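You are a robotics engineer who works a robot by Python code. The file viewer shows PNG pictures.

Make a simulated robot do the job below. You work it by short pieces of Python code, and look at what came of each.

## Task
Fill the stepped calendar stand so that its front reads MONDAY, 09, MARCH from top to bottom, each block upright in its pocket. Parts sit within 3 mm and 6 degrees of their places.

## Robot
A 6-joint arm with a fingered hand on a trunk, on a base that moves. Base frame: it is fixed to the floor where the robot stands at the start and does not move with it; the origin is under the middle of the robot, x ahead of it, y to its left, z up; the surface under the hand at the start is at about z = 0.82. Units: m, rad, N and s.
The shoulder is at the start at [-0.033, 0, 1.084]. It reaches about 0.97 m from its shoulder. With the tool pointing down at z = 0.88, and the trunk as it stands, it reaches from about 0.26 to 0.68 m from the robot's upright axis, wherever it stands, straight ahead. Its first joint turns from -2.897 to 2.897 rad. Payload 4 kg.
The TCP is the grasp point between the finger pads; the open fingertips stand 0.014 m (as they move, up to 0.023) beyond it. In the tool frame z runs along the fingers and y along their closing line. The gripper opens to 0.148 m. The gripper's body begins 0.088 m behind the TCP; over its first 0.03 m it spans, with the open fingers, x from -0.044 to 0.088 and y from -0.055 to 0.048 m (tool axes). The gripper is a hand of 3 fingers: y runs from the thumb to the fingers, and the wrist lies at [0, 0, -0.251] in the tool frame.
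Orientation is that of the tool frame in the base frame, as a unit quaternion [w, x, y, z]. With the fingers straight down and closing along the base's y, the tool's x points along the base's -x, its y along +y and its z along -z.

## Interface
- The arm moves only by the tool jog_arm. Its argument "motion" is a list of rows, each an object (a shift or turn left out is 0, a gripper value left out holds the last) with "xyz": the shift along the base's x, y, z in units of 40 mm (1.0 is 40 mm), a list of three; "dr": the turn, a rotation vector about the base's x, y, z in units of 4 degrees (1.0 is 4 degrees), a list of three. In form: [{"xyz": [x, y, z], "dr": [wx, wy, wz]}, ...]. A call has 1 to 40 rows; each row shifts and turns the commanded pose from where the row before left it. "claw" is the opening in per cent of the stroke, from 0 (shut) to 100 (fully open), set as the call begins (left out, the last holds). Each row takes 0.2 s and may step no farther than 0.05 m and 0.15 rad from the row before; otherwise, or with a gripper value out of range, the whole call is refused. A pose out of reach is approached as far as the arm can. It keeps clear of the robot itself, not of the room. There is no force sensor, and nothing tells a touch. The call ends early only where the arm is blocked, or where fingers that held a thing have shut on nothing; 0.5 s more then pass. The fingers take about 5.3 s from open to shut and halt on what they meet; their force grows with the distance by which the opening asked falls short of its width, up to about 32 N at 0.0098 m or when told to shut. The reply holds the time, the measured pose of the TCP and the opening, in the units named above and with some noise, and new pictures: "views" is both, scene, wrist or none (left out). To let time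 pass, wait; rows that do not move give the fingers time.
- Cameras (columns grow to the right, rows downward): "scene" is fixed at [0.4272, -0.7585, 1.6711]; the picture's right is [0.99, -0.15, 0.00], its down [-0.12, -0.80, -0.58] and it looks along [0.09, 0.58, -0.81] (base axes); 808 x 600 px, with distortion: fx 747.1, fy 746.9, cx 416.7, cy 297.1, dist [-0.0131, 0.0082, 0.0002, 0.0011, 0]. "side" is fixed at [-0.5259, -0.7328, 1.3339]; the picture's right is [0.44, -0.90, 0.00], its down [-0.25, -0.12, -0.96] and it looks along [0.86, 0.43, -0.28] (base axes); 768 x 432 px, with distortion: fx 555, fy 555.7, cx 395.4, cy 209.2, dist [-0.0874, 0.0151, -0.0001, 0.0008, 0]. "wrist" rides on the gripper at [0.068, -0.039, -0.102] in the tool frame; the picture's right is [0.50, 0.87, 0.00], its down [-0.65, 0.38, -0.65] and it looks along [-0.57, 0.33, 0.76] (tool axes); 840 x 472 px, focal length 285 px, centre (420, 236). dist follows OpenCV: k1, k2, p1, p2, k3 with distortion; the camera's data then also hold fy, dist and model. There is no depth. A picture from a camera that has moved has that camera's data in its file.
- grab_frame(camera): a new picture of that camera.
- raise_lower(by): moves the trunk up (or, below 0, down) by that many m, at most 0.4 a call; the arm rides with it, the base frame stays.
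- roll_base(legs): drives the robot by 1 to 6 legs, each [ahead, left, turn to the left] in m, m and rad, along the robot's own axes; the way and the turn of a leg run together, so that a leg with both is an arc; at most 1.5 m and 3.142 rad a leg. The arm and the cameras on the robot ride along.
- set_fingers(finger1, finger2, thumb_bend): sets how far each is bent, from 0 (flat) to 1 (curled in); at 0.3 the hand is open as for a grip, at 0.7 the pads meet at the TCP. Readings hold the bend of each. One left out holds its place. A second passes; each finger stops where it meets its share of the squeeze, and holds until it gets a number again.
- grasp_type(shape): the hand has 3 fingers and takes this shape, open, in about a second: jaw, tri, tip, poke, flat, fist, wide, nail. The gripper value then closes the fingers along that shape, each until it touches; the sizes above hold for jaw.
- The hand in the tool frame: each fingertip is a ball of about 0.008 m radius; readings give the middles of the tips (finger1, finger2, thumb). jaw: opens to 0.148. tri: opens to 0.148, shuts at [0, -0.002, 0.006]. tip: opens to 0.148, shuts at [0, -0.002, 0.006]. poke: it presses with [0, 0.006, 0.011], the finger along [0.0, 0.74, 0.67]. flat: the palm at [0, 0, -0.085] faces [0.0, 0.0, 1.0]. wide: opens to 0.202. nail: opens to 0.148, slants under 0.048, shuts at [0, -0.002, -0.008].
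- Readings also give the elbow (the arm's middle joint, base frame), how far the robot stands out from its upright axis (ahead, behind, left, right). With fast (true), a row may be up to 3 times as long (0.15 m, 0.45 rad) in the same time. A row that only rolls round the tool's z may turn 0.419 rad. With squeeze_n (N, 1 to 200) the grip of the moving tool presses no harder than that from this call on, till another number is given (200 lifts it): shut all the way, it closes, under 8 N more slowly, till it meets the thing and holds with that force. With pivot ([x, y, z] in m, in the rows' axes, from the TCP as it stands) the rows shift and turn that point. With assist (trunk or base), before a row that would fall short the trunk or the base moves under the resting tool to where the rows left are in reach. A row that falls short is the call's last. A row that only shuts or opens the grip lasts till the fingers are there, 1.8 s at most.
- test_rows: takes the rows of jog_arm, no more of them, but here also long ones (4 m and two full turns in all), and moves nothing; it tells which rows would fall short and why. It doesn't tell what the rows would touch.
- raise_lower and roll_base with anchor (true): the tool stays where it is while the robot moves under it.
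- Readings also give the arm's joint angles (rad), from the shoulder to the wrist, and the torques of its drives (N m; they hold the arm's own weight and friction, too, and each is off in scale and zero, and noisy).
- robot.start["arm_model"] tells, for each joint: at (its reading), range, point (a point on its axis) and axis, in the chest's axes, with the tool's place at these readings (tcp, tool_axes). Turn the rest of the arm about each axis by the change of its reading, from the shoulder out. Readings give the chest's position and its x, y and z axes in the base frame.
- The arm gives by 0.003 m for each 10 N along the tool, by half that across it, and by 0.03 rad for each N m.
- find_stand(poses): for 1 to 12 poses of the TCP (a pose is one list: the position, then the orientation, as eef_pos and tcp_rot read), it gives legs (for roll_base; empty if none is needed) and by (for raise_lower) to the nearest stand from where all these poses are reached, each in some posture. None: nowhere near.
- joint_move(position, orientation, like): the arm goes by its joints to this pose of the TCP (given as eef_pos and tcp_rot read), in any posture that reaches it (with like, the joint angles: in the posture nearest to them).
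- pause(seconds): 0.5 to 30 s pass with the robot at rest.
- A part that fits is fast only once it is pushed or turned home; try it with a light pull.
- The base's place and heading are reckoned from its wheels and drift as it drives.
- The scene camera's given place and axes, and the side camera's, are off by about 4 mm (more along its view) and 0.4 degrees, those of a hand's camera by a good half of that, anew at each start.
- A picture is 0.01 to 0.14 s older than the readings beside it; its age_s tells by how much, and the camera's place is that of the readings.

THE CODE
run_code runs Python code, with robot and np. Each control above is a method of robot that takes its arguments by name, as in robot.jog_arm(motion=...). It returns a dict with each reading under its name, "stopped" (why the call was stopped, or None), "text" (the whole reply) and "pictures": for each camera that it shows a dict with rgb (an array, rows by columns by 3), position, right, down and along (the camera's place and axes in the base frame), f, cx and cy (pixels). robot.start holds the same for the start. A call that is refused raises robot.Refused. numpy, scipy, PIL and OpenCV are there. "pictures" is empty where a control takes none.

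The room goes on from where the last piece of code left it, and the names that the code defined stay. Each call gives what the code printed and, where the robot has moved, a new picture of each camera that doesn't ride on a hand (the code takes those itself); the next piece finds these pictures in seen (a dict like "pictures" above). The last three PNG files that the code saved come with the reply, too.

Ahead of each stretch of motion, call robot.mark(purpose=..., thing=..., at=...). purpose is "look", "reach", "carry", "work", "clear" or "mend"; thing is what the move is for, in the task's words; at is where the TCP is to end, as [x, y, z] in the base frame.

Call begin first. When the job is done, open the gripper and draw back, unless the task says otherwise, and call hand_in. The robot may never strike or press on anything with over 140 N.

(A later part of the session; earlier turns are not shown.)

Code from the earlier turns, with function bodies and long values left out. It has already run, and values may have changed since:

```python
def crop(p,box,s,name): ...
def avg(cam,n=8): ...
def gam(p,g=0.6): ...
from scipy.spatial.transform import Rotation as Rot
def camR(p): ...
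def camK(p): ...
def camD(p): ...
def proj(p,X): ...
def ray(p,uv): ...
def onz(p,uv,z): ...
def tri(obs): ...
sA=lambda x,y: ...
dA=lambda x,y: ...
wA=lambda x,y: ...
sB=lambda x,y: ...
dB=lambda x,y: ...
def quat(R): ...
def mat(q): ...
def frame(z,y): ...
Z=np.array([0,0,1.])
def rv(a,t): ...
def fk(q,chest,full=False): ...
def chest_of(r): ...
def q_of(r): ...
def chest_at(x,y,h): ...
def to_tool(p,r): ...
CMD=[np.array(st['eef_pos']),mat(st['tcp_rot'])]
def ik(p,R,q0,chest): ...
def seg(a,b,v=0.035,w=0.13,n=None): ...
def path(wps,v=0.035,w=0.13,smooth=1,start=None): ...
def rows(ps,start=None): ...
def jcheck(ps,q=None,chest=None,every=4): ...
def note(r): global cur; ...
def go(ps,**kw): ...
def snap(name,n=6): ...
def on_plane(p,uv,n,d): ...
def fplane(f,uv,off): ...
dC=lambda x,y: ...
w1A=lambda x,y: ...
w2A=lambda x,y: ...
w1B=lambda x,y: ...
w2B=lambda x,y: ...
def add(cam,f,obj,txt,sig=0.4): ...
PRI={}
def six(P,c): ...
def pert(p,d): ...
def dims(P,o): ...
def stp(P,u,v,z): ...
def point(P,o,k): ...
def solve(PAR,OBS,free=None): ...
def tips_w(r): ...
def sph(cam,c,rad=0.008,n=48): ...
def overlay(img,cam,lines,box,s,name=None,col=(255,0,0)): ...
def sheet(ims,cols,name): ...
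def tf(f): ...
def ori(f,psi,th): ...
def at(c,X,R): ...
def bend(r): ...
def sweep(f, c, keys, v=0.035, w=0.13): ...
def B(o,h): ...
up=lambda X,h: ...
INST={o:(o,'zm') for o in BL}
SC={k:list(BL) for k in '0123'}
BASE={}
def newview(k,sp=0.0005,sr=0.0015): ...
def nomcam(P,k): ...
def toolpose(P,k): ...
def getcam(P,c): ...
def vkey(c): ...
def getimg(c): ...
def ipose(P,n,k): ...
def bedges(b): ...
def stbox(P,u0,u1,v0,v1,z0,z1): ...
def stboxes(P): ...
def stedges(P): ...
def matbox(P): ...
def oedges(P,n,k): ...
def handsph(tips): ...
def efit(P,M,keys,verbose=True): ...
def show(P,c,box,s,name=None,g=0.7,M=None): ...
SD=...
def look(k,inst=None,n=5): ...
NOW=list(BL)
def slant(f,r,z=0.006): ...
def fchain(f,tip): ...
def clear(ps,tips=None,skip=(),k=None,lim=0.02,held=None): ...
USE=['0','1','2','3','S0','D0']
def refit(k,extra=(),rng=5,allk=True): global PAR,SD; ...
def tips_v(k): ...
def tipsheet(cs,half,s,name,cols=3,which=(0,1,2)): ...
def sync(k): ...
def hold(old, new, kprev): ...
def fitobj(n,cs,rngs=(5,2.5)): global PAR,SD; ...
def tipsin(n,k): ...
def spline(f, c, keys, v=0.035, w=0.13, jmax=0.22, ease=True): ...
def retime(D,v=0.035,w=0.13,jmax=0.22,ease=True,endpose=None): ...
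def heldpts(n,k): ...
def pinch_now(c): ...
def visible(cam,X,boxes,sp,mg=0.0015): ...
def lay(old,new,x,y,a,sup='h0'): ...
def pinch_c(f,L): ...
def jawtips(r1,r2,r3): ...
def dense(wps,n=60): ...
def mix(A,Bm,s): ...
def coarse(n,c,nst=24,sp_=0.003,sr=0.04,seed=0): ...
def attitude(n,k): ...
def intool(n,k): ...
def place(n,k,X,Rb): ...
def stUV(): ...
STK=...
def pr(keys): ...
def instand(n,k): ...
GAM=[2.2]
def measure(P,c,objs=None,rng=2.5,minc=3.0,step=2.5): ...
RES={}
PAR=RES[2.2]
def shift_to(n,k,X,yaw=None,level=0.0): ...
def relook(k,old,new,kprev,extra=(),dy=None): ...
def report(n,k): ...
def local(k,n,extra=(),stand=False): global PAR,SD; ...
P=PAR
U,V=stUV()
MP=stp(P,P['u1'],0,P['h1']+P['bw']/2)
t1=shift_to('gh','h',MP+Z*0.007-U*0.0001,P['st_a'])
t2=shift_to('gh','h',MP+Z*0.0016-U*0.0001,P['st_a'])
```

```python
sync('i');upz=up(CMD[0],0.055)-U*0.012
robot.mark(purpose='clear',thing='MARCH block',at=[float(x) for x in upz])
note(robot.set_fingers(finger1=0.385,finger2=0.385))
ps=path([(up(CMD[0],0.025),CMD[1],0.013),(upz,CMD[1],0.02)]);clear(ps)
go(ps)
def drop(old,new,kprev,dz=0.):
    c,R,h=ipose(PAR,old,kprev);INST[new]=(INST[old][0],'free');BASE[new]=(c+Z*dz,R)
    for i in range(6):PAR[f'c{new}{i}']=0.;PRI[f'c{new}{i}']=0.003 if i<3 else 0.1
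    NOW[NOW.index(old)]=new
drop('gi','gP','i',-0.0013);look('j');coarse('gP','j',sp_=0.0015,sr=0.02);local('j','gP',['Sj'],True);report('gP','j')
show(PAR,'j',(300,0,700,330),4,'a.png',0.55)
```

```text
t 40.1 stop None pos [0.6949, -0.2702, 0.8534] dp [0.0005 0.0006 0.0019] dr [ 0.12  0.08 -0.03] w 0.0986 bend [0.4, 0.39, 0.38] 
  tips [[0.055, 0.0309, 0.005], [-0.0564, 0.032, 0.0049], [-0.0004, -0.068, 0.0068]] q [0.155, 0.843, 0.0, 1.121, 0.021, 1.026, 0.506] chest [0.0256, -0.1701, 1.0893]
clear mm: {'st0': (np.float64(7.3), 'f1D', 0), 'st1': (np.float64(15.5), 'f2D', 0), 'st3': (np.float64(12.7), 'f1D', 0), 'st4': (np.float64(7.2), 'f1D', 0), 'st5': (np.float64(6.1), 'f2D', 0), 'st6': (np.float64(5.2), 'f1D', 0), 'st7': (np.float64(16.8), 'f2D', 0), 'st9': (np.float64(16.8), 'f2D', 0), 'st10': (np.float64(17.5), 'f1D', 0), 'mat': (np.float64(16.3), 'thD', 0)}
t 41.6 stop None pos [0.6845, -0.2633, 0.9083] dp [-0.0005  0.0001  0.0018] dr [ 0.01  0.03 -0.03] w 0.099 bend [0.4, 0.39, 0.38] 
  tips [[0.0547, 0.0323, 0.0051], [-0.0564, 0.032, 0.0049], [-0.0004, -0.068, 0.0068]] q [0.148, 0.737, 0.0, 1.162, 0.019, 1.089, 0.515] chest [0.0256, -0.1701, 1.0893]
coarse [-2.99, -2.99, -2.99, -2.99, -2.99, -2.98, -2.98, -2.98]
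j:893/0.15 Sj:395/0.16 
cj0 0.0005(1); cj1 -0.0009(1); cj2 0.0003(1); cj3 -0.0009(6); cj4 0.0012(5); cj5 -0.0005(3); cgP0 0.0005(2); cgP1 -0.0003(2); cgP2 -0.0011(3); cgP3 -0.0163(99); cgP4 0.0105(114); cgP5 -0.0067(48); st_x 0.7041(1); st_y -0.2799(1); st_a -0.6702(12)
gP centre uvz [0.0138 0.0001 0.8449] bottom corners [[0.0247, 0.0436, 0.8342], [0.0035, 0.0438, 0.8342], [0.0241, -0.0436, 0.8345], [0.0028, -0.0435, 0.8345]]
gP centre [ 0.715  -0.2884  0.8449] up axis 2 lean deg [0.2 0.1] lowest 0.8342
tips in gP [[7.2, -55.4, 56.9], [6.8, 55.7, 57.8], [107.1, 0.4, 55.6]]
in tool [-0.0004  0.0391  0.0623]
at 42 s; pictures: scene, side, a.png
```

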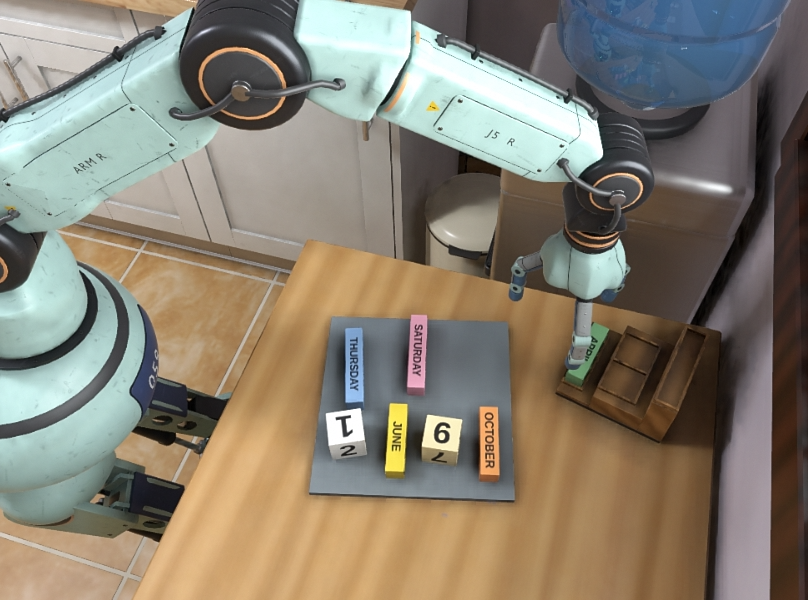

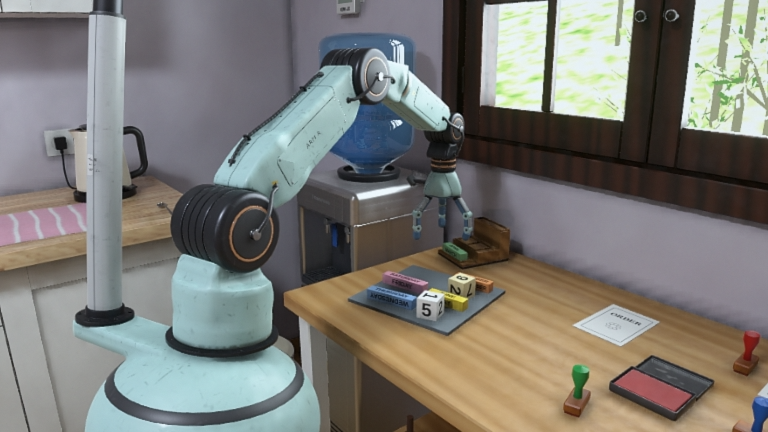

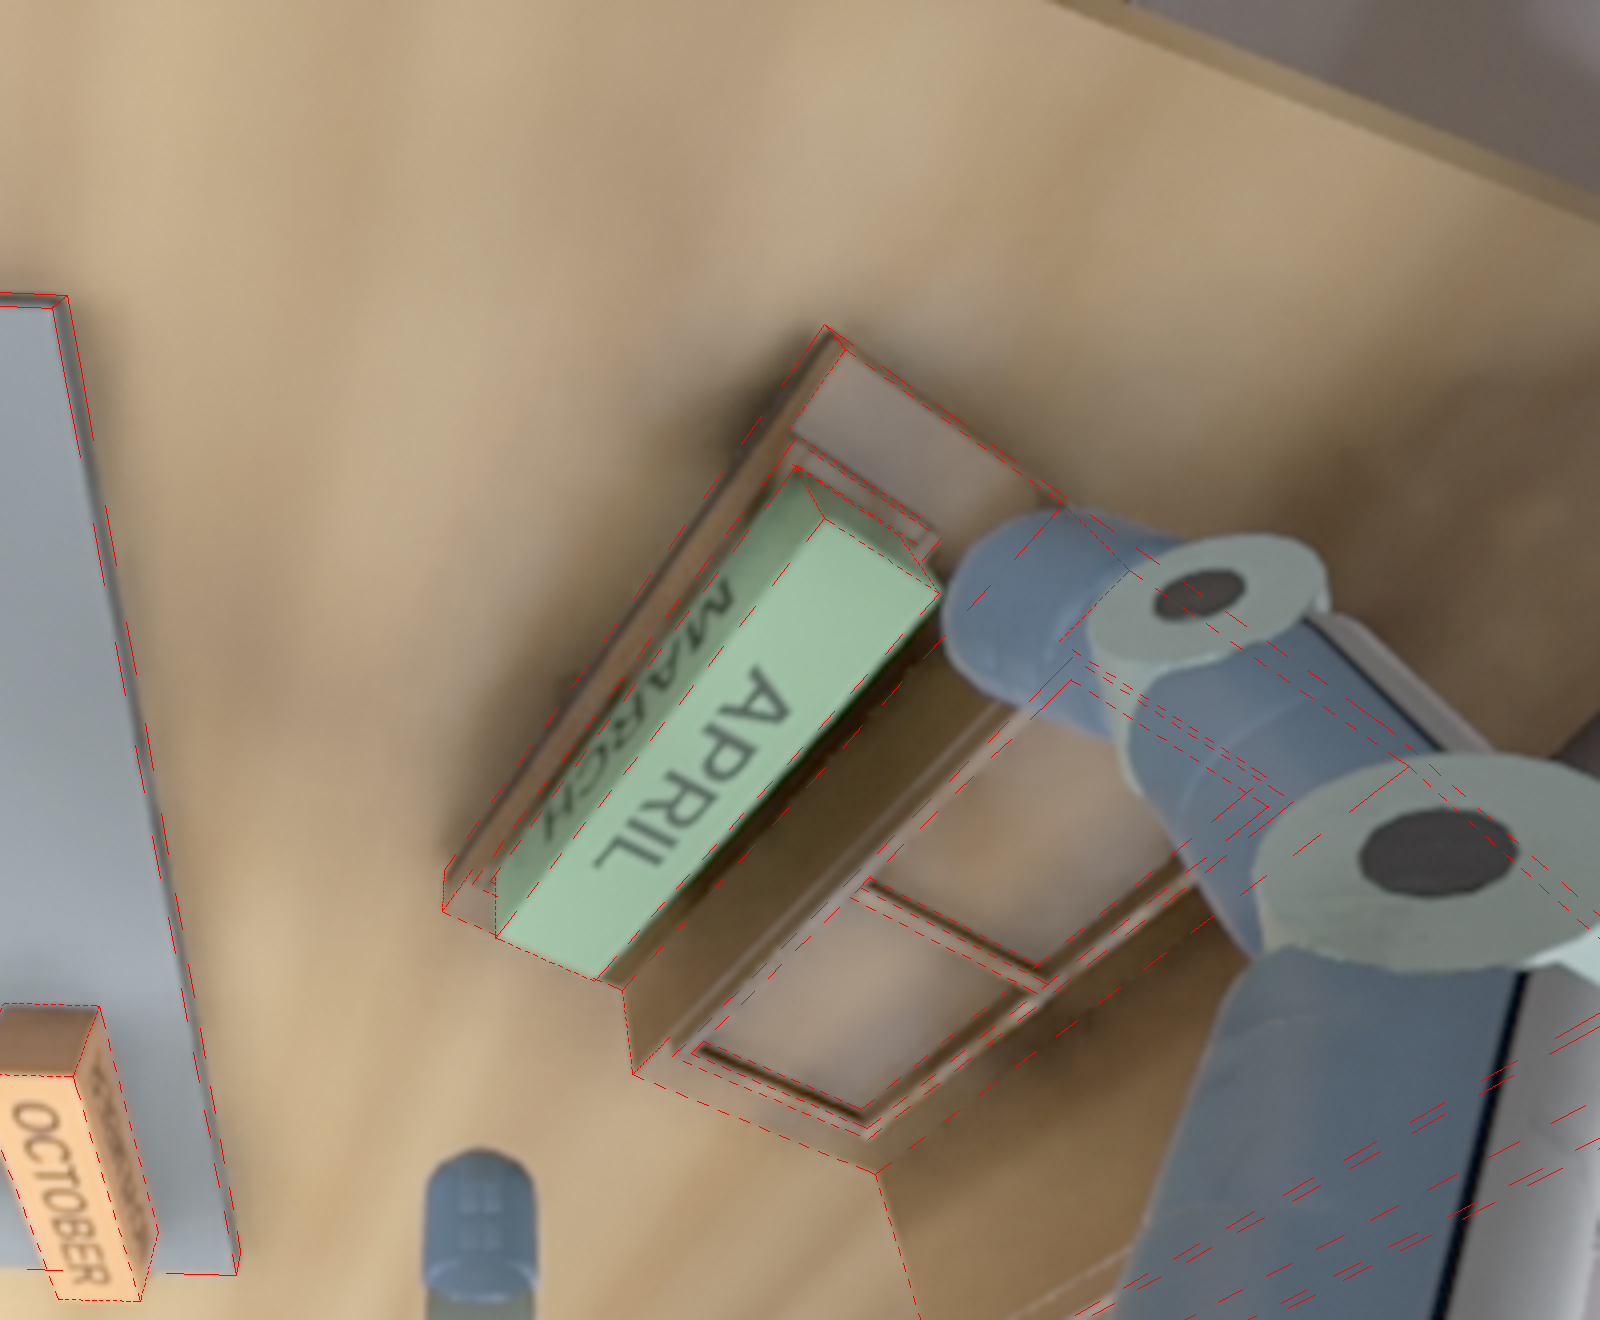

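```python
sync('j');P=PAR
ca=np.degrees(P['cream_a']);cy=np.array([-np.sin(P['cream_a']),np.cos(P['cream_a']),0]);cc=pinch_c('th',P['cs'])
gp=at(cc,B('cream',0.028)-cy*0.004,ori('th',ca-90,-15));hv=(up(gp[0],0.04),gp[1])
robot.mark(purpose='reach',thing='9 block (cream cube)',at=[float(x) for x in gp[0]])
ps=retime(dense([((CMD[0]+hv[0])/2+Z*0.03,mix(CMD[1],hv[1],0.5)),hv]),w=0.14)
jcheck(ps);clear(ps,tips=jawtips(.05,.05,.05),lim=0.03);clear([gp],tips=jawtips(.038,.038,.038))
go(ps,claw=40,squeeze_n=10)
look('k');refit('k');tipsin('cream','k');pr(['cream_x','cream_y','cream_a','zm','cs'])
show(PAR,'k',(120,40,720,440),2.6,'a.png')
```

```text
n 16 err 0.0000 margins [2.25 1.35 0.82 2.42 0.94 0.83] maxstep [0.04 0.04 0.07 0.04 0.04 0.2 ] end [ 0.61  0.5   1.74  0.45  0.9  -2.18]
clear mm: {'cream': (np.float64(25.1), 'thD', 12)}
clear mm: {'yellow': (np.float64(4.4), 'f1D', 0), 'cream': (np.float64(4.0), 'f2D', 0), 'orange': (np.float64(6.9), 'f2D', 0), 'mat': (np.float64(5.8), 'thD', 0), 'table': (np.float64(13.6), 'thD', 0)}
t 45.3 stop None pos [0.5053, -0.4, 0.8969] dp [ 0.0008  0.0002 -0.0005] dr [ 0.17 -0.47 -0.1 ] w 0.0594 bend [0.54, 0.54, 0.54] 
  tips [[0.0333, 0.019, 0.0058], [-0.0331, 0.0194, 0.0058], [0.0, -0.0369, 0.0063]] q [0.613, 0.504, 0.0, 1.74, 0.454, 0.894, -2.18] chest [0.0256, -0.1701, 1.0893]
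0:341/0.22 1:919/0.18 2:855/0.17 3:850/0.18 S0:425/0.15 D0:291/0.25 5:670/0.23 6:560/0.32 9:186/0.20 S9:445/0.15 a:526/0.20 b:472/0.20 f:1066/0.19 Sf:395/0.17 e:460/0.18 g:1012/0.21 k:693/0.25 
tips in cream [[-32.2, -0.4, 46.6], [34.2, -0.4, 47.1], [0.9, -54.4, 31.7]]
cream_x 0.5108(2); cream_y -0.3804(2); cream_a -0.3079(17); zm 0.8277(4); cs 0.0413(0)
at 45 s; pictures: scene, side, a.png
```

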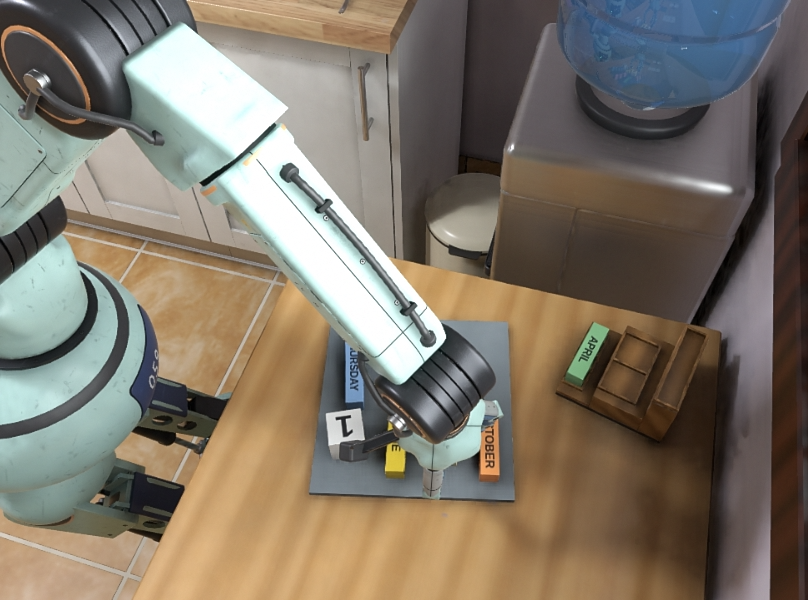

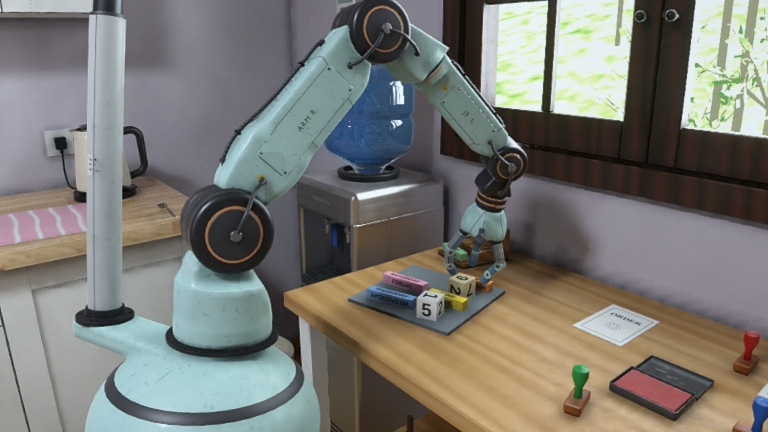

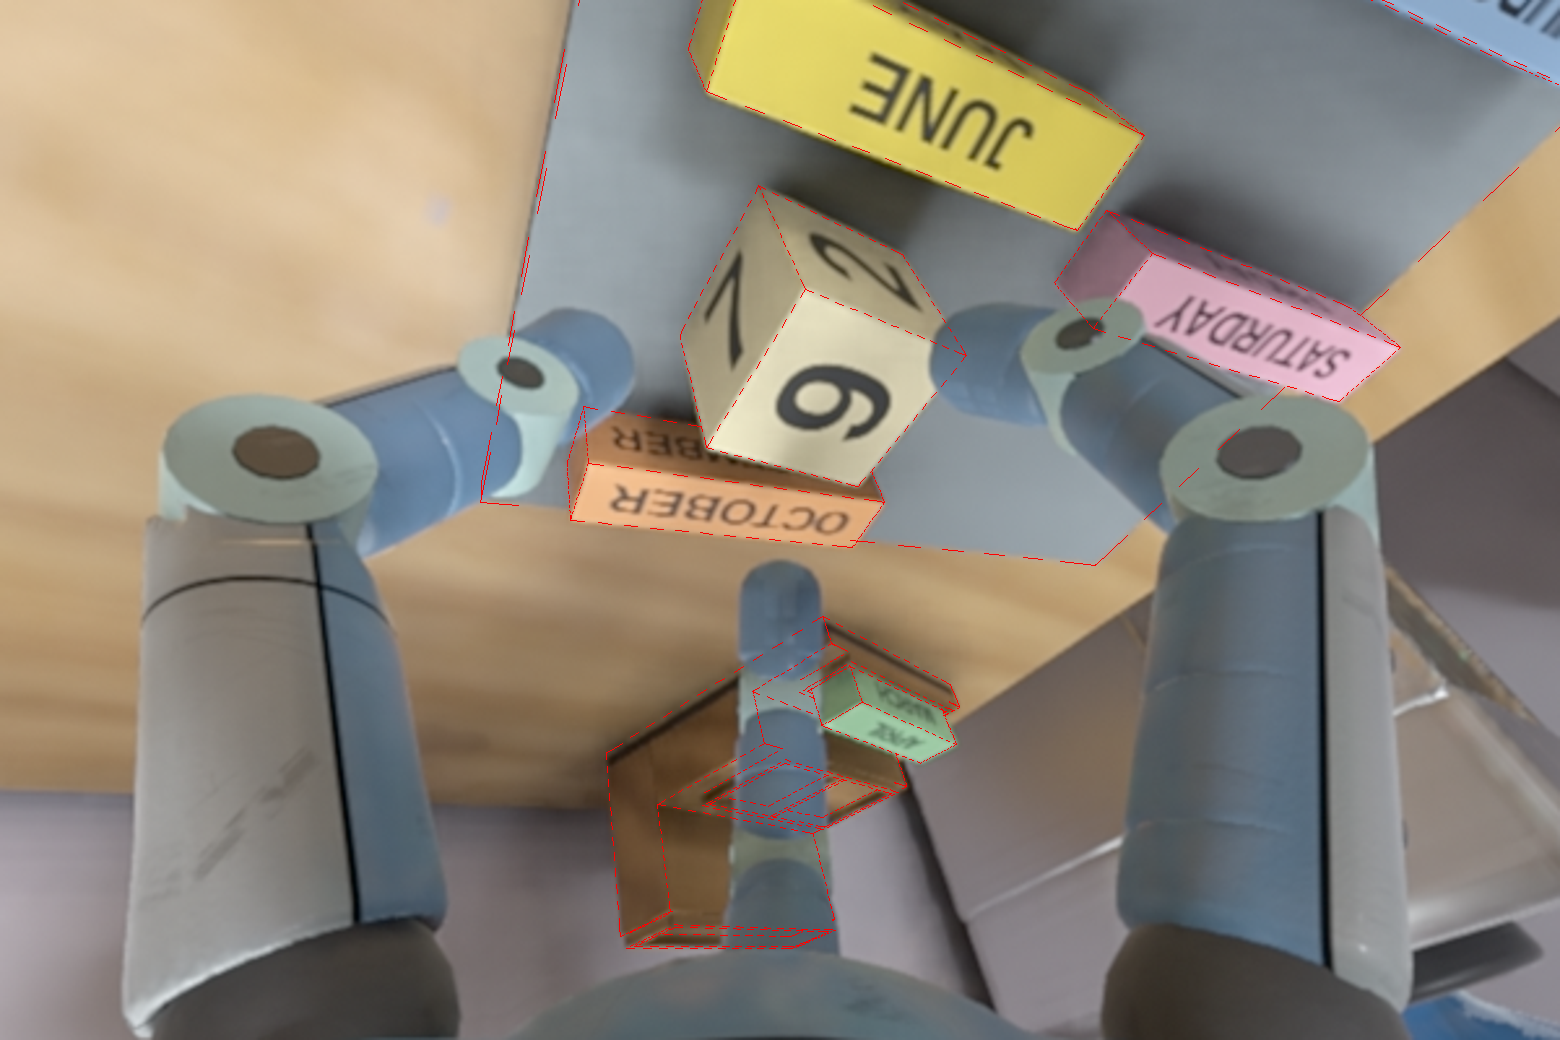

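```python
print('th',fplane('th',(320.4,183.5),0.009),fplane('th',(226.5,214),0.009),'f1',fplane('f1',(535.4,168.5),0.009),fplane('f1',(604.2,214),0.009))
sync('k');P=PAR
ca=np.degrees(P['cream_a']);gp=at(cc,B('cream',0.028)-cy*0.004,ori('th',ca-90,-15))
ps=path([(up(gp[0],0.025),gp[1],0.01),(*gp,0.01)]);clear(ps)
go(ps)
look('l');local('l','cream');tipsin('cream','l')
c,R,h=ipose(PAR,'cream','l');tt=(tips_v('l')-c)@R
if abs(tt[0,0]+tt[1,0])<0.005:
    note(robot.set_fingers(finger1=0.69,finger2=0.69))
    relook('m','cream','cm_','l');local('m','cm_');attitude('cm_','m');tipsin('cm_','m');print(intool('cm_','m')[0])
    show(PAR,'m',(180,40,660,400),3,'a.png')
```

```text
th [ 0.0432 -0.0195] [ 0.0588 -0.0469] f1 [ 0.0496 -0.015 ] [ 0.0571 -0.0456]
clear mm: {'cream': (np.float64(4.3), 'f1D', 4), 'yellow': (np.float64(4.3), 'f1D', 6), 'orange': (np.float64(6.7), 'f2D', 6), 'mat': (np.float64(5.8), 'thD', 6), 'table': (np.float64(13.6), 'thD', 6)}
t 47.0 stop None pos [0.5048, -0.4004, 0.8583] dp [ 0.0003 -0.0001  0.0009] dr [0.27 0.29 0.17] w 0.0594 bend [0.54, 0.54, 0.54] 
  tips [[0.0333, 0.019, 0.0058], [-0.0331, 0.0194, 0.0058], [0.0, -0.0369, 0.0063]] q [0.607, 0.576, 0.0, 1.742, 0.475, 0.834, -2.22] chest [0.0256, -0.1701, 1.0893]
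l:732/0.25 
cl0 0.0019(1); cl1 0.0003(1); cl2 0.0002(0); cl3 -0.0012(3); cl4 -0.0013(3); cl5 -0.0010(3); cream_x 0.5106(1); cream_y -0.3805(1); cream_a -0.3050(26)
tips in cream [[-33.5, -1.9, 8.9], [32.9, -1.5, 8.8], [-0.3, -55.7, -6.3]]
t 48.3 stop None pos [0.5051, -0.4006, 0.8576] dp [ 0.0006 -0.0003  0.0002] dr [0.25 0.16 0.27] w 0.0445 bend [0.56, 0.56, 0.54] 
  tips [[0.0282, 0.0163, 0.0092], [-0.0278, 0.0148, 0.0104], [0.0, -0.0369, 0.0063]] q [0.609, 0.574, 0.0, 1.742, 0.475, 0.834, -2.22] chest [0.0255, -0.1701, 1.0893]
coarse [-3.15, -3.15, -3.15, -3.15, -3.15, -3.15, -3.15, -3.15]
m:151/0.14 
ccm_0 -0.0003(1); ccm_1 0.0002(1); ccm_2 0.0005(2); ccm_3 0.0029(25); ccm_4 0.0025(27); ccm_5 0.0003(29)
m:735/0.22 
cm0 0.0019(1); cm1 0.0003(1); cm2 0.0002(0); cm3 -0.0012(3); cm4 -0.0015(3); cm5 -0.0010(3); ccm_0 -0.0003(1); ccm_1 0.0002(1); ccm_2 0.0005(2); ccm_3 0.0027(24); ccm_4 0.0024(27); ccm_5 0.0012(28)
cm_ centre [ 0.5107 -0.3806  0.8483] up axis 2 lean deg [ 0.3 -0.5] lowest 0.8274
tips in cm_ [[-28.6, -3.7, 5.2], [27.4, -4.7, 4.0], [-0.2, -55.8, -5.4]]
[-0.0003  0.0184  0.0153]
at 48 s; pictures: scene, side, a.png
```

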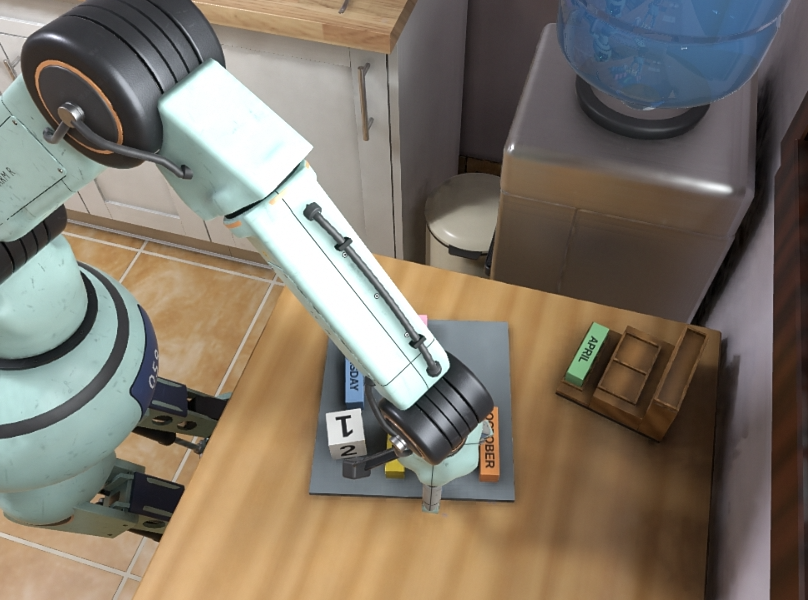

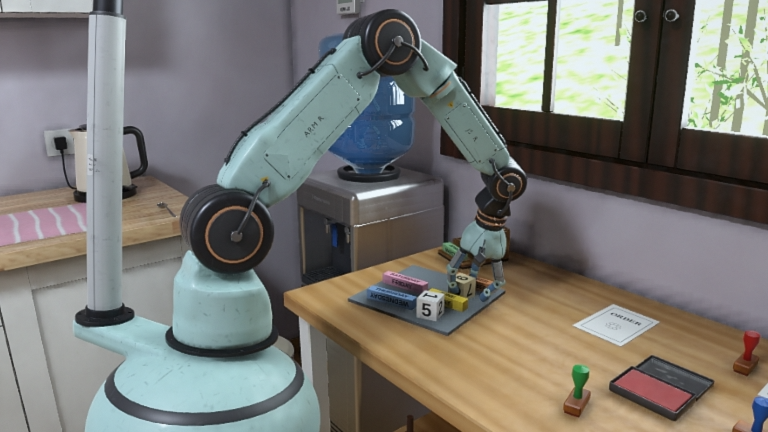

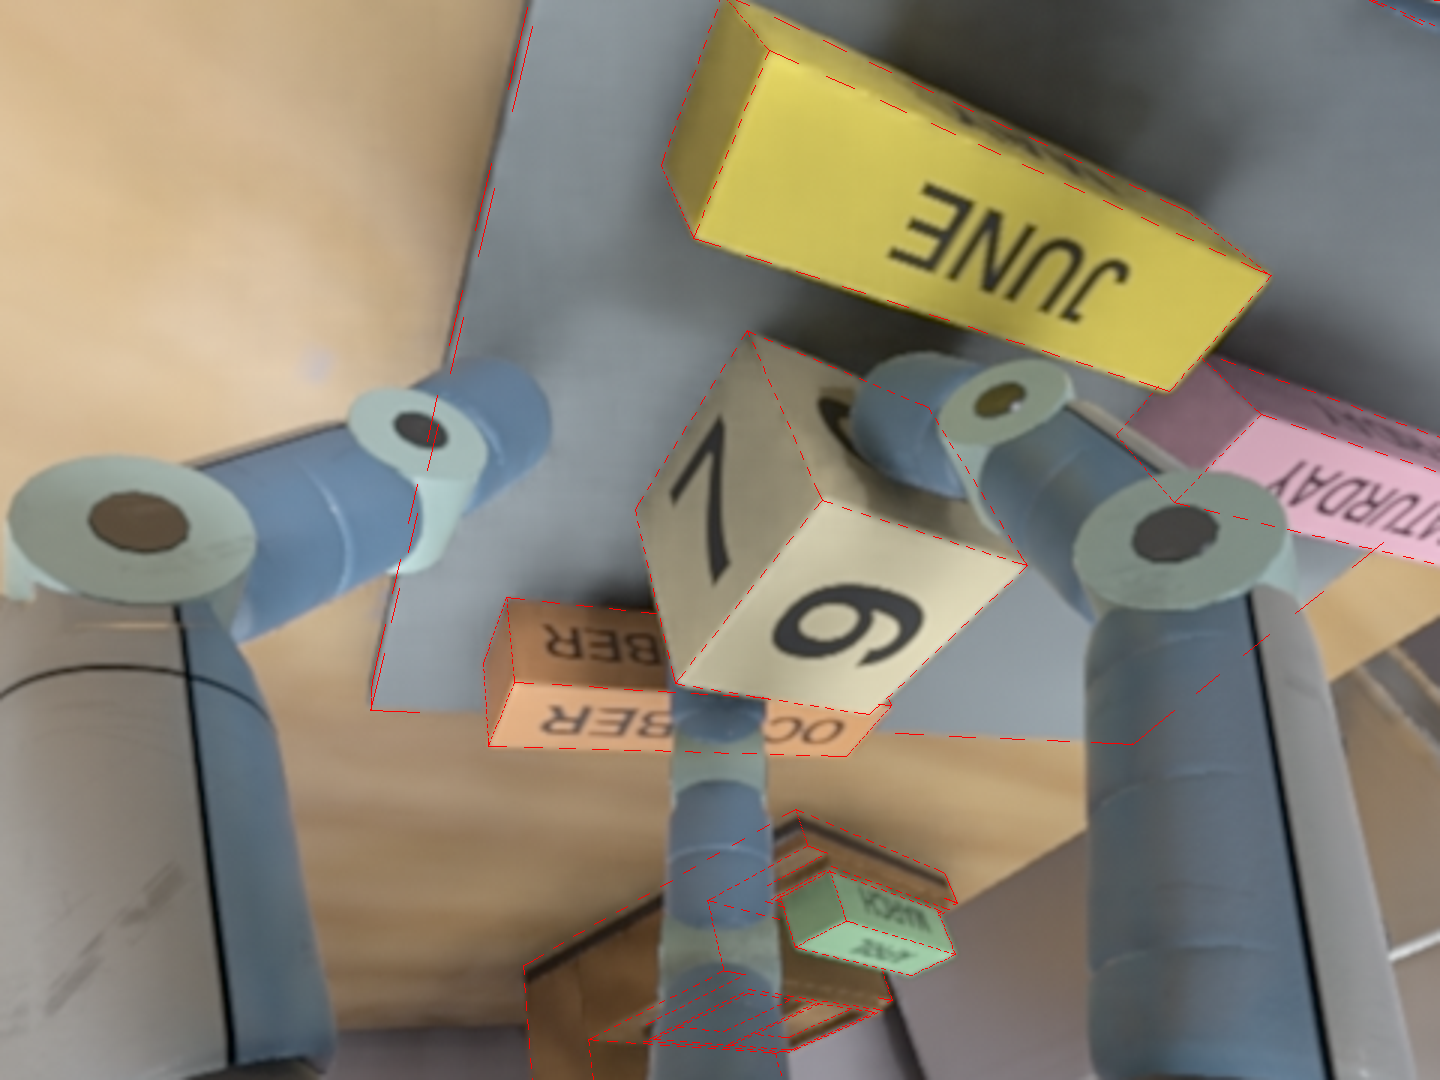

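```python
P=PAR;U,V=stUV();sa=np.degrees(P['st_a']);vc=(P['l2']-P['t'])/4
CP=stp(P,P['u2'],-vc,P['h2']+P['cs']/2);RC=np.c_[V,-Z,-U];print(np.linalg.det(RC),vc)
tp=place('cm_','m',CP,RC)
robot.mark(purpose='carry',thing='9 block to the right middle pocket',at=[float(x) for x in tp[0]])
sync('m');go(path([(up(CMD[0],0.025),CMD[1],0.01)]))
relook('n','cm_','cn_','m');local('n','cn_');attitude('cn_','n');tipsin('cn_','n');print(intool('cn_','n')[0])
sync('n');tp=place('cn_','n',CP,RC);cn=intool('cn_','n')[0];X0=pinch_now(cn)
D=dense([at(cn,X0+[0.015,0.005,0.045],ori('th',-100,-3)),at(cn,[0.63,-0.345,0.945],ori('th',-68,42)),at(cn,up(CP,0.05)-U*0.022,ori('th',sa-3,72)),(up(tp[0],0.016),tp[1])])
ps=retime(D,v=0.03);Q=jcheck(ps);clear(ps,held=heldpts('cn_','n'),lim=0.03);print(Q[::3].round(2));print(robot.test_rows(motion=rows(ps))['text']);clear([tp],lim=0.03)
```

```text
1.0 0.02304778435847338
t 49.6 stop None pos [0.5029, -0.3992, 0.8828] dp [-0.001   0.002  -0.0005] dr [ 0.03 -0.02 -0.04] w 0.0445 bend [0.56, 0.56, 0.54] 
  tips [[0.0263, 0.0149, 0.0097], [-0.0264, 0.0143, 0.0111], [0.0, -0.0369, 0.0063]] q [0.613, 0.527, 0.0, 1.744, 0.456, 0.876, -2.194] chest [0.0256, -0.1701, 1.0893]
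coarse [-3.32, -3.32, -3.32, -3.32, -3.32, -3.32, -3.32, -3.32]
n:156/0.14 
ccn_0 -0.0003(1); ccn_1 0.0002(1); ccn_2 0.0003(2); ccn_3 -0.0021(24); ccn_4 0.0127(27); ccn_5 -0.0081(35)
n:697/0.21 
cn0 0.0003(1); cn1 -0.0013(1); cn2 -0.0006(1); cn3 -0.0013(4); cn4 -0.0006(4); cn5 -0.0019(3); ccn_0 -0.0003(1); ccn_1 0.0002(1); ccn_2 0.0003(2); ccn_3 -0.0018(24); ccn_4 0.0139(29); ccn_5 -0.0108(36)
cn_ centre [ 0.5101 -0.3796  0.8715] up axis 2 lean deg [0.8 0.1] lowest 0.8505
tips in cn_ [[-26.8, -5.2, 5.4], [25.9, -5.3, 4.5], [-0.3, -56.0, -4.8]]
[-0.0005  0.0183  0.0166]
n 18 err 0.0000 margins [2.27 1.32 0.69 0.46 1.02 0.85] maxstep [0.07 0.07 0.03 0.22 0.06 0.16] end [ 0.03  0.74  1.84 -2.4   0.98 -0.28]
clear mm: {'yellow': (np.float64(24.6), 'held', 0), 'orange': (np.float64(26.1), 'held', 0), 'st1': (np.float64(16.0), 'held', 17), 'st2': (np.float64(18.5), 'held', 17), 'st7': (np.float64(11.1), 'held', 17), 'st8': (np.float64(11.1), 'held', 17), 'st9': (np.float64(11.0), 'held', 17), 'st11': (np.float64(11.0), 'held', 17), 'st12': (np.float64(18.5), 'held', 17), 'st14': (np.float64(22.0), 'held', 17), 'gP': (np.float64(29.2), 'held', 17)}
[[ 0.6   0.5   1.74  0.4   0.88 -2.16]
 [ 0.42  0.4   1.71  0.01  0.84 -1.89]
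 [ 0.22  0.38  1.73 -0.47  0.76 -1.58]
 [ 0.06  0.42  1.76 -1.01  0.76 -1.23]
 [-0.02  0.5   1.83 -1.63  0.78 -0.79]
 [-0.01  0.65  1.87 -2.26  0.95 -0.37]]
every row is in reach
fingertips at the last pose, as now bent (base frame): [[0.723, -0.359, 0.9], [0.756, -0.316, 0.9], [0.747, -0.343, 0.952]]
clear mm: {'gP': (np.float64(18.8), 'f2M', 0), 'st1': (np.float64(15.9), 'f2D', 0), 'st7': (np.float64(11.0), 'f2D', 0), 'st8': (np.float64(25.1), 'f2D', 0), 'st9': (np.float64(12.5), 'f1D', 0), 'st10': (np.float64(27.5), 'f2M', 0), 'st11': (np.float64(11.9), 'f2D', 0)}
at 50 s; pictures: scene, side
```

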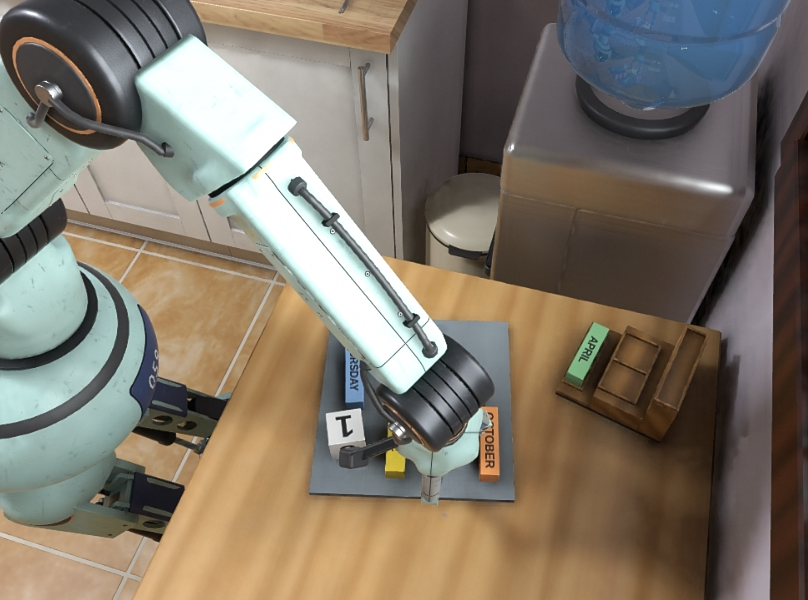

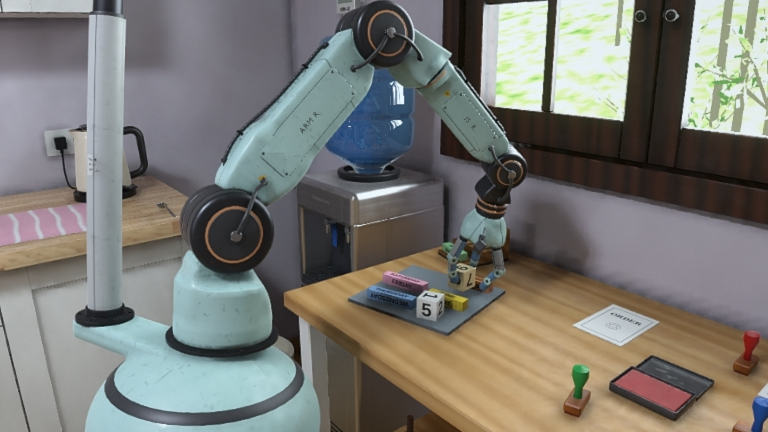

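```python
go(ps)
relook('o','cn_','co_','n');local('o','co_',['So']);refit('o',['So']);report('co_','o');pr(STK)
show(PAR,'o',(150,0,700,400),3,'a.png',0.55);show(PAR,'So',(520,280,740,450),6,'b.png',0.6)
```

```text
t 53.6 stop None pos [0.7355, -0.3321, 0.9171] dp [0.0015 0.0015 0.0009] dr [-0.1  -0.11  0.07] w 0.0447 bend [0.56, 0.56, 0.54] 
  tips [[0.0278, 0.0166, 0.0112], [-0.0264, 0.0143, 0.0111], [0.0, -0.0369, 0.0063]] q [0.03, 0.742, 0.0, 1.831, -2.396, 0.986, -0.279] chest [0.0257, -0.1701, 1.0893]
coarse [-3.58, -3.58, -3.58, -3.58, -3.58, -3.58, -3.58, -3.58]
o:160/0.11 
cco_0 -0.0004(1); cco_1 0.0003(1); cco_2 0.0006(2); cco_3 -0.0051(24); cco_4 0.0008(25); cco_5 -0.0016(27)
o:416/0.19 So:350/0.17 
co0 0.0004(2); co1 -0.0001(2); co2 -0.0003(1); co3 0.0005(9); co4 0.0005(10); co5 -0.0026(6); cco_0 -0.0004(1); cco_1 0.0004(1); cco_2 0.0007(2); cco_3 -0.0053(23); cco_4 0.0007(24); cco_5 -0.0011(25)
0:341/0.21 1:918/0.18 2:854/0.17 3:847/0.17 S0:424/0.14 D0:291/0.24 5:673/0.24 6:564/0.31 9:186/0.20 S9:444/0.16 a:525/0.20 b:475/0.20 f:1074/0.19 Sf:394/0.16 e:459/0.18 g:1023/0.21 k:698/0.24 o:413/0.17 So:350/0.16 
co_ centre uvz [ 0.0678 -0.0229  0.8945] bottom corners [[0.0881, -0.0432, 0.873], [0.0876, -0.0019, 0.8733], [0.0468, -0.0437, 0.8744], [0.0463, -0.0023, 0.8746]]
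co_ centre [ 0.7431 -0.3397  0.8945] up axis 1 lean deg [ 1.3 -1.4] lowest 0.873
tips in co_ [[-27.9, -3.7, 4.5], [26.3, -5.5, 4.0], [0.4, -56.7, -3.0]]
in tool [-0.0001  0.0189  0.0163]
st_x 0.7040(2); st_y -0.2797(2); st_a -0.6680(9); W 0.1191(1); d1 0.0436(1); d2 0.1072(1); d3 0.1370(1); h0 0.8198(3); h1 0.8333(3); h2 0.8575(3); h3 0.9016(3); hr 0.0049(0); hs 0.0050(1); t 0.0025(0); u1 0.0143(0); a1 0.0286(1); l1 0.0943(1); u2 0.0679(1); a2 0.0486(1); l2 0.0947(1); u3 0.1215(0); a3 0.0286(0); l3 0.1162(0)
at 54 s; pictures: scene, side, a.png, b.png
```

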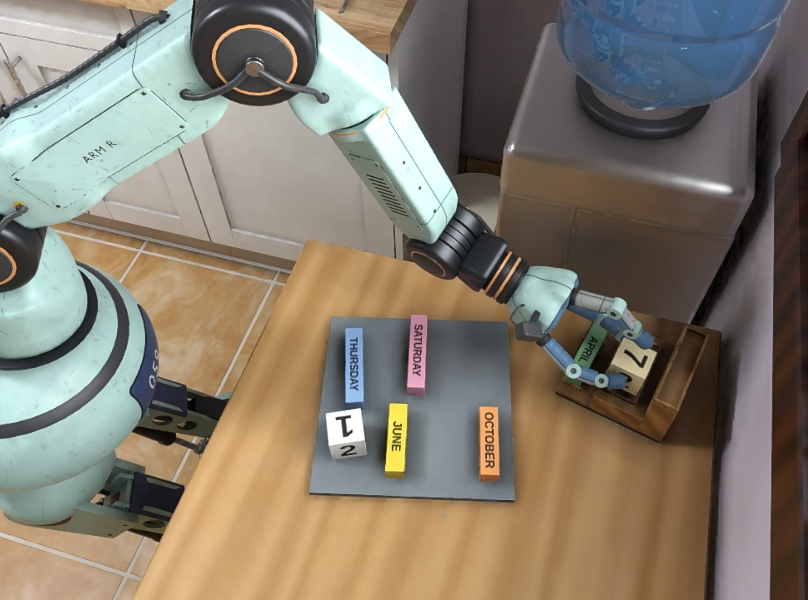

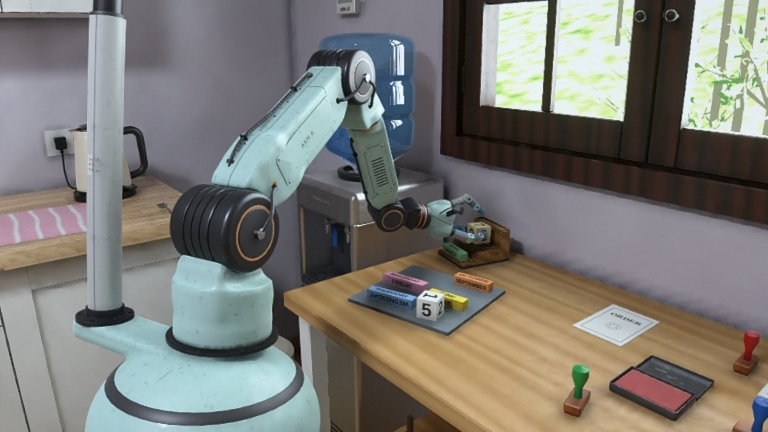

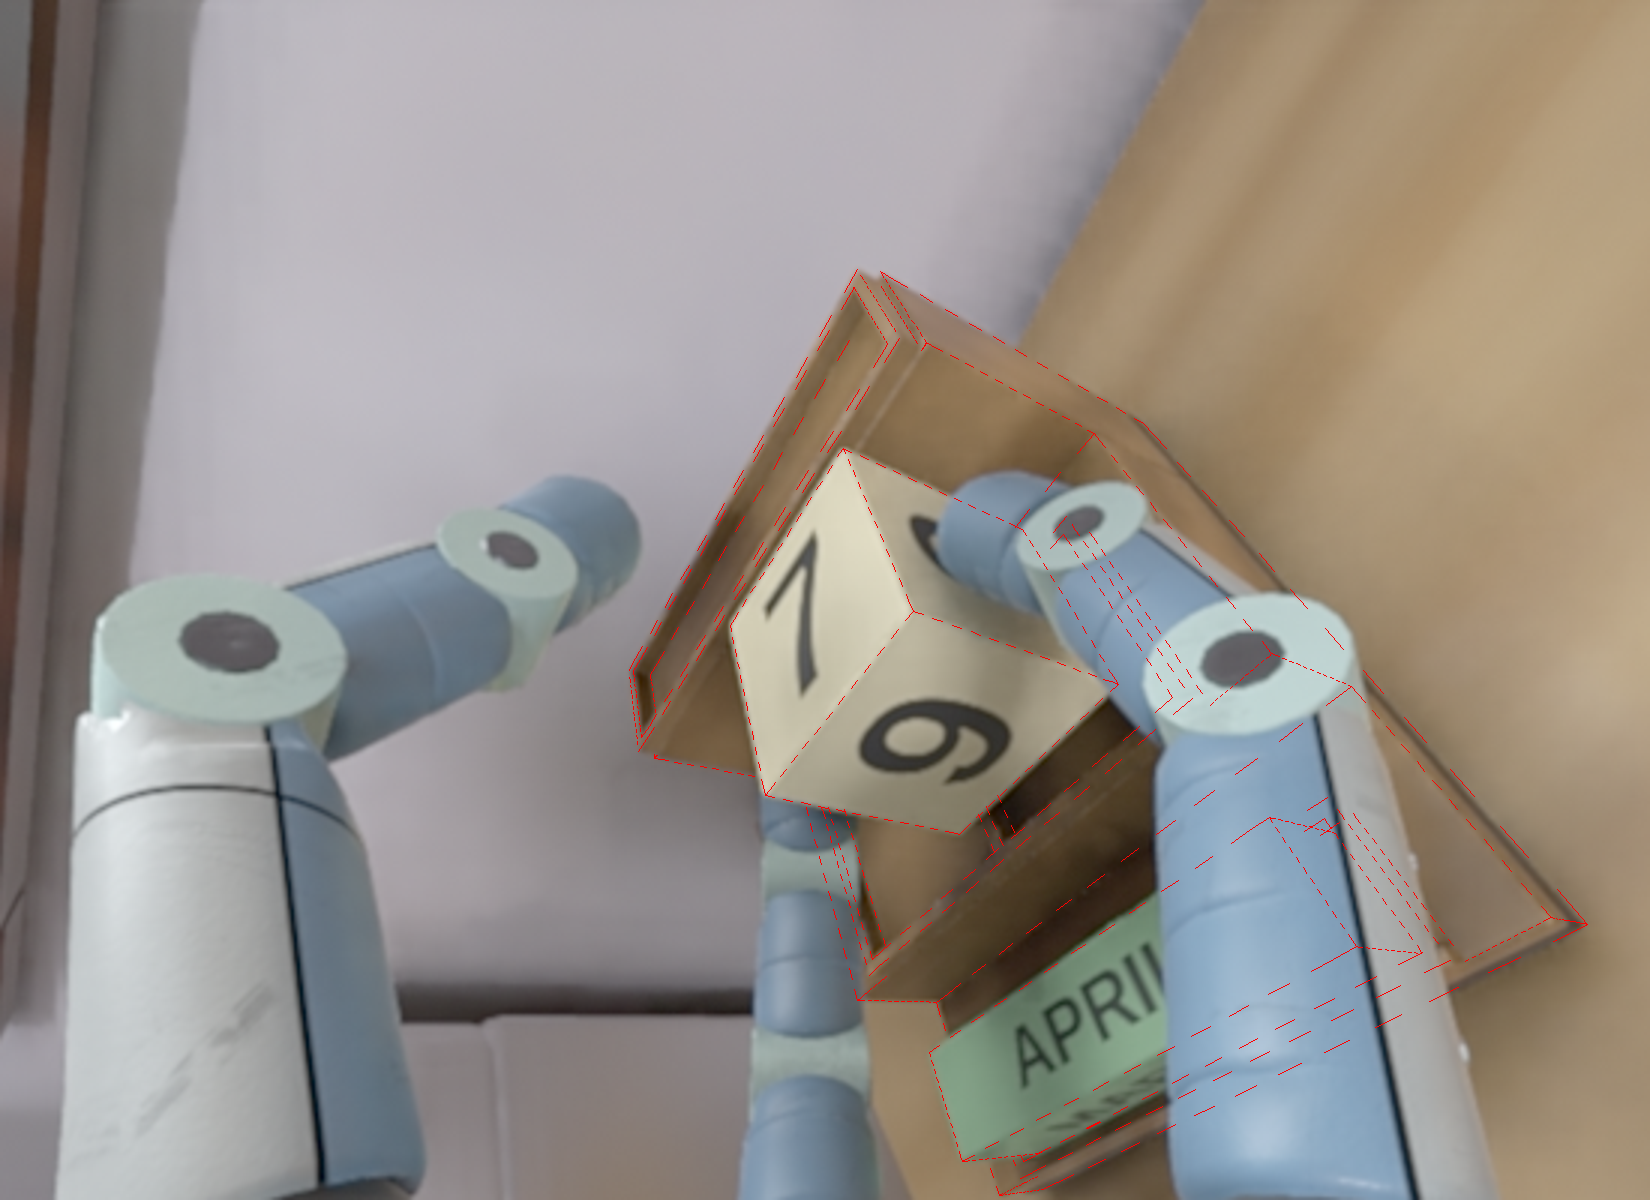

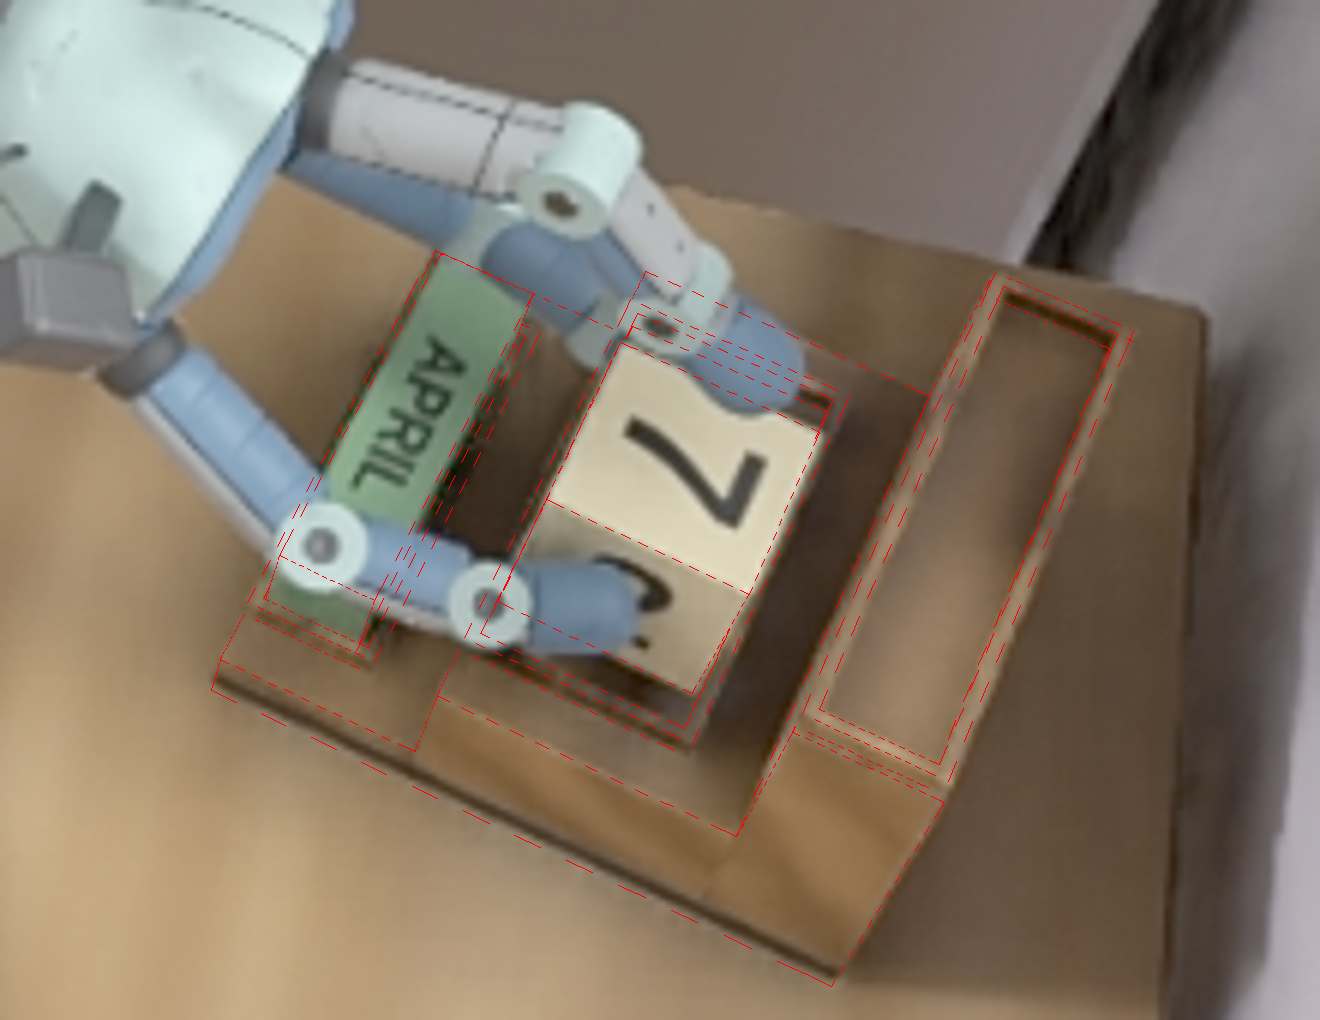

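```python
P=PAR;U,V=stUV();vc=(P['l2']-P['t'])/4;CP=stp(P,P['u2'],-vc,P['h2']+P['cs']/2);sync('o')
t1=shift_to('co_','o',CP+Z*0.0075,P['st_a'],1.0)
go(path([(*t1,0.003)],smooth=0))
relook('p','co_','cp_','o');local('p','cp_',['Sp']);report('cp_','p');print(P['u2'],-vc,P['h2'])
```

```text
t 54.8 stop None pos [0.7349, -0.3324, 0.9085] dp [0.0008 0.0003 0.0006] dr [0.21 0.23 0.14] w 0.0447 bend [0.56, 0.56, 0.54] 
  tips [[0.0278, 0.0166, 0.0112], [-0.0264, 0.0143, 0.0111], [0.0, -0.0369, 0.0063]] q [0.024, 0.777, 0.0, 1.82, -2.398, 1.037, -0.271] chest [0.0257, -0.1701, 1.0893]
coarse [-3.63, -3.63, -3.63, -3.63, -3.63, -3.63, -3.63, -3.63]
p:168/0.10 
ccp_0 -0.0004(1); ccp_1 0.0004(1); ccp_2 0.0007(2); ccp_3 -0.0034(23); ccp_4 0.0000(25); ccp_5 -0.0024(26)
p:409/0.15 Sp:352/0.18 
cp0 -0.0000(2); cp1 0.0009(2); cp2 0.0001(1); cp3 -0.0017(8); cp4 0.0007(10); cp5 -0.0021(6); ccp_0 -0.0004(1); ccp_1 0.0004(1); ccp_2 0.0008(1); ccp_3 -0.0041(24); ccp_4 0.0008(24); ccp_5 -0.0021(25)
cp_ centre uvz [ 0.0686 -0.0241  0.8866] bottom corners [[0.0891, -0.0034, 0.8658], [0.0893, -0.0447, 0.8659], [0.0478, -0.0036, 0.866], [0.048, -0.0449, 0.8661]]
cp_ centre [ 0.743  -0.3411  0.8866] up axis 1 lean deg [ 0.3 -0.1] lowest 0.8658
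tips in cp_ [[-27.9, -3.8, 4.5], [26.3, -5.5, 4.1], [0.4, -56.7, -2.9]]
in tool [-0.0001  0.019   0.0164]
0.06794548409652254 -0.023044849145045284 0.8575346563573282
at 55 s; pictures: scene, side
```

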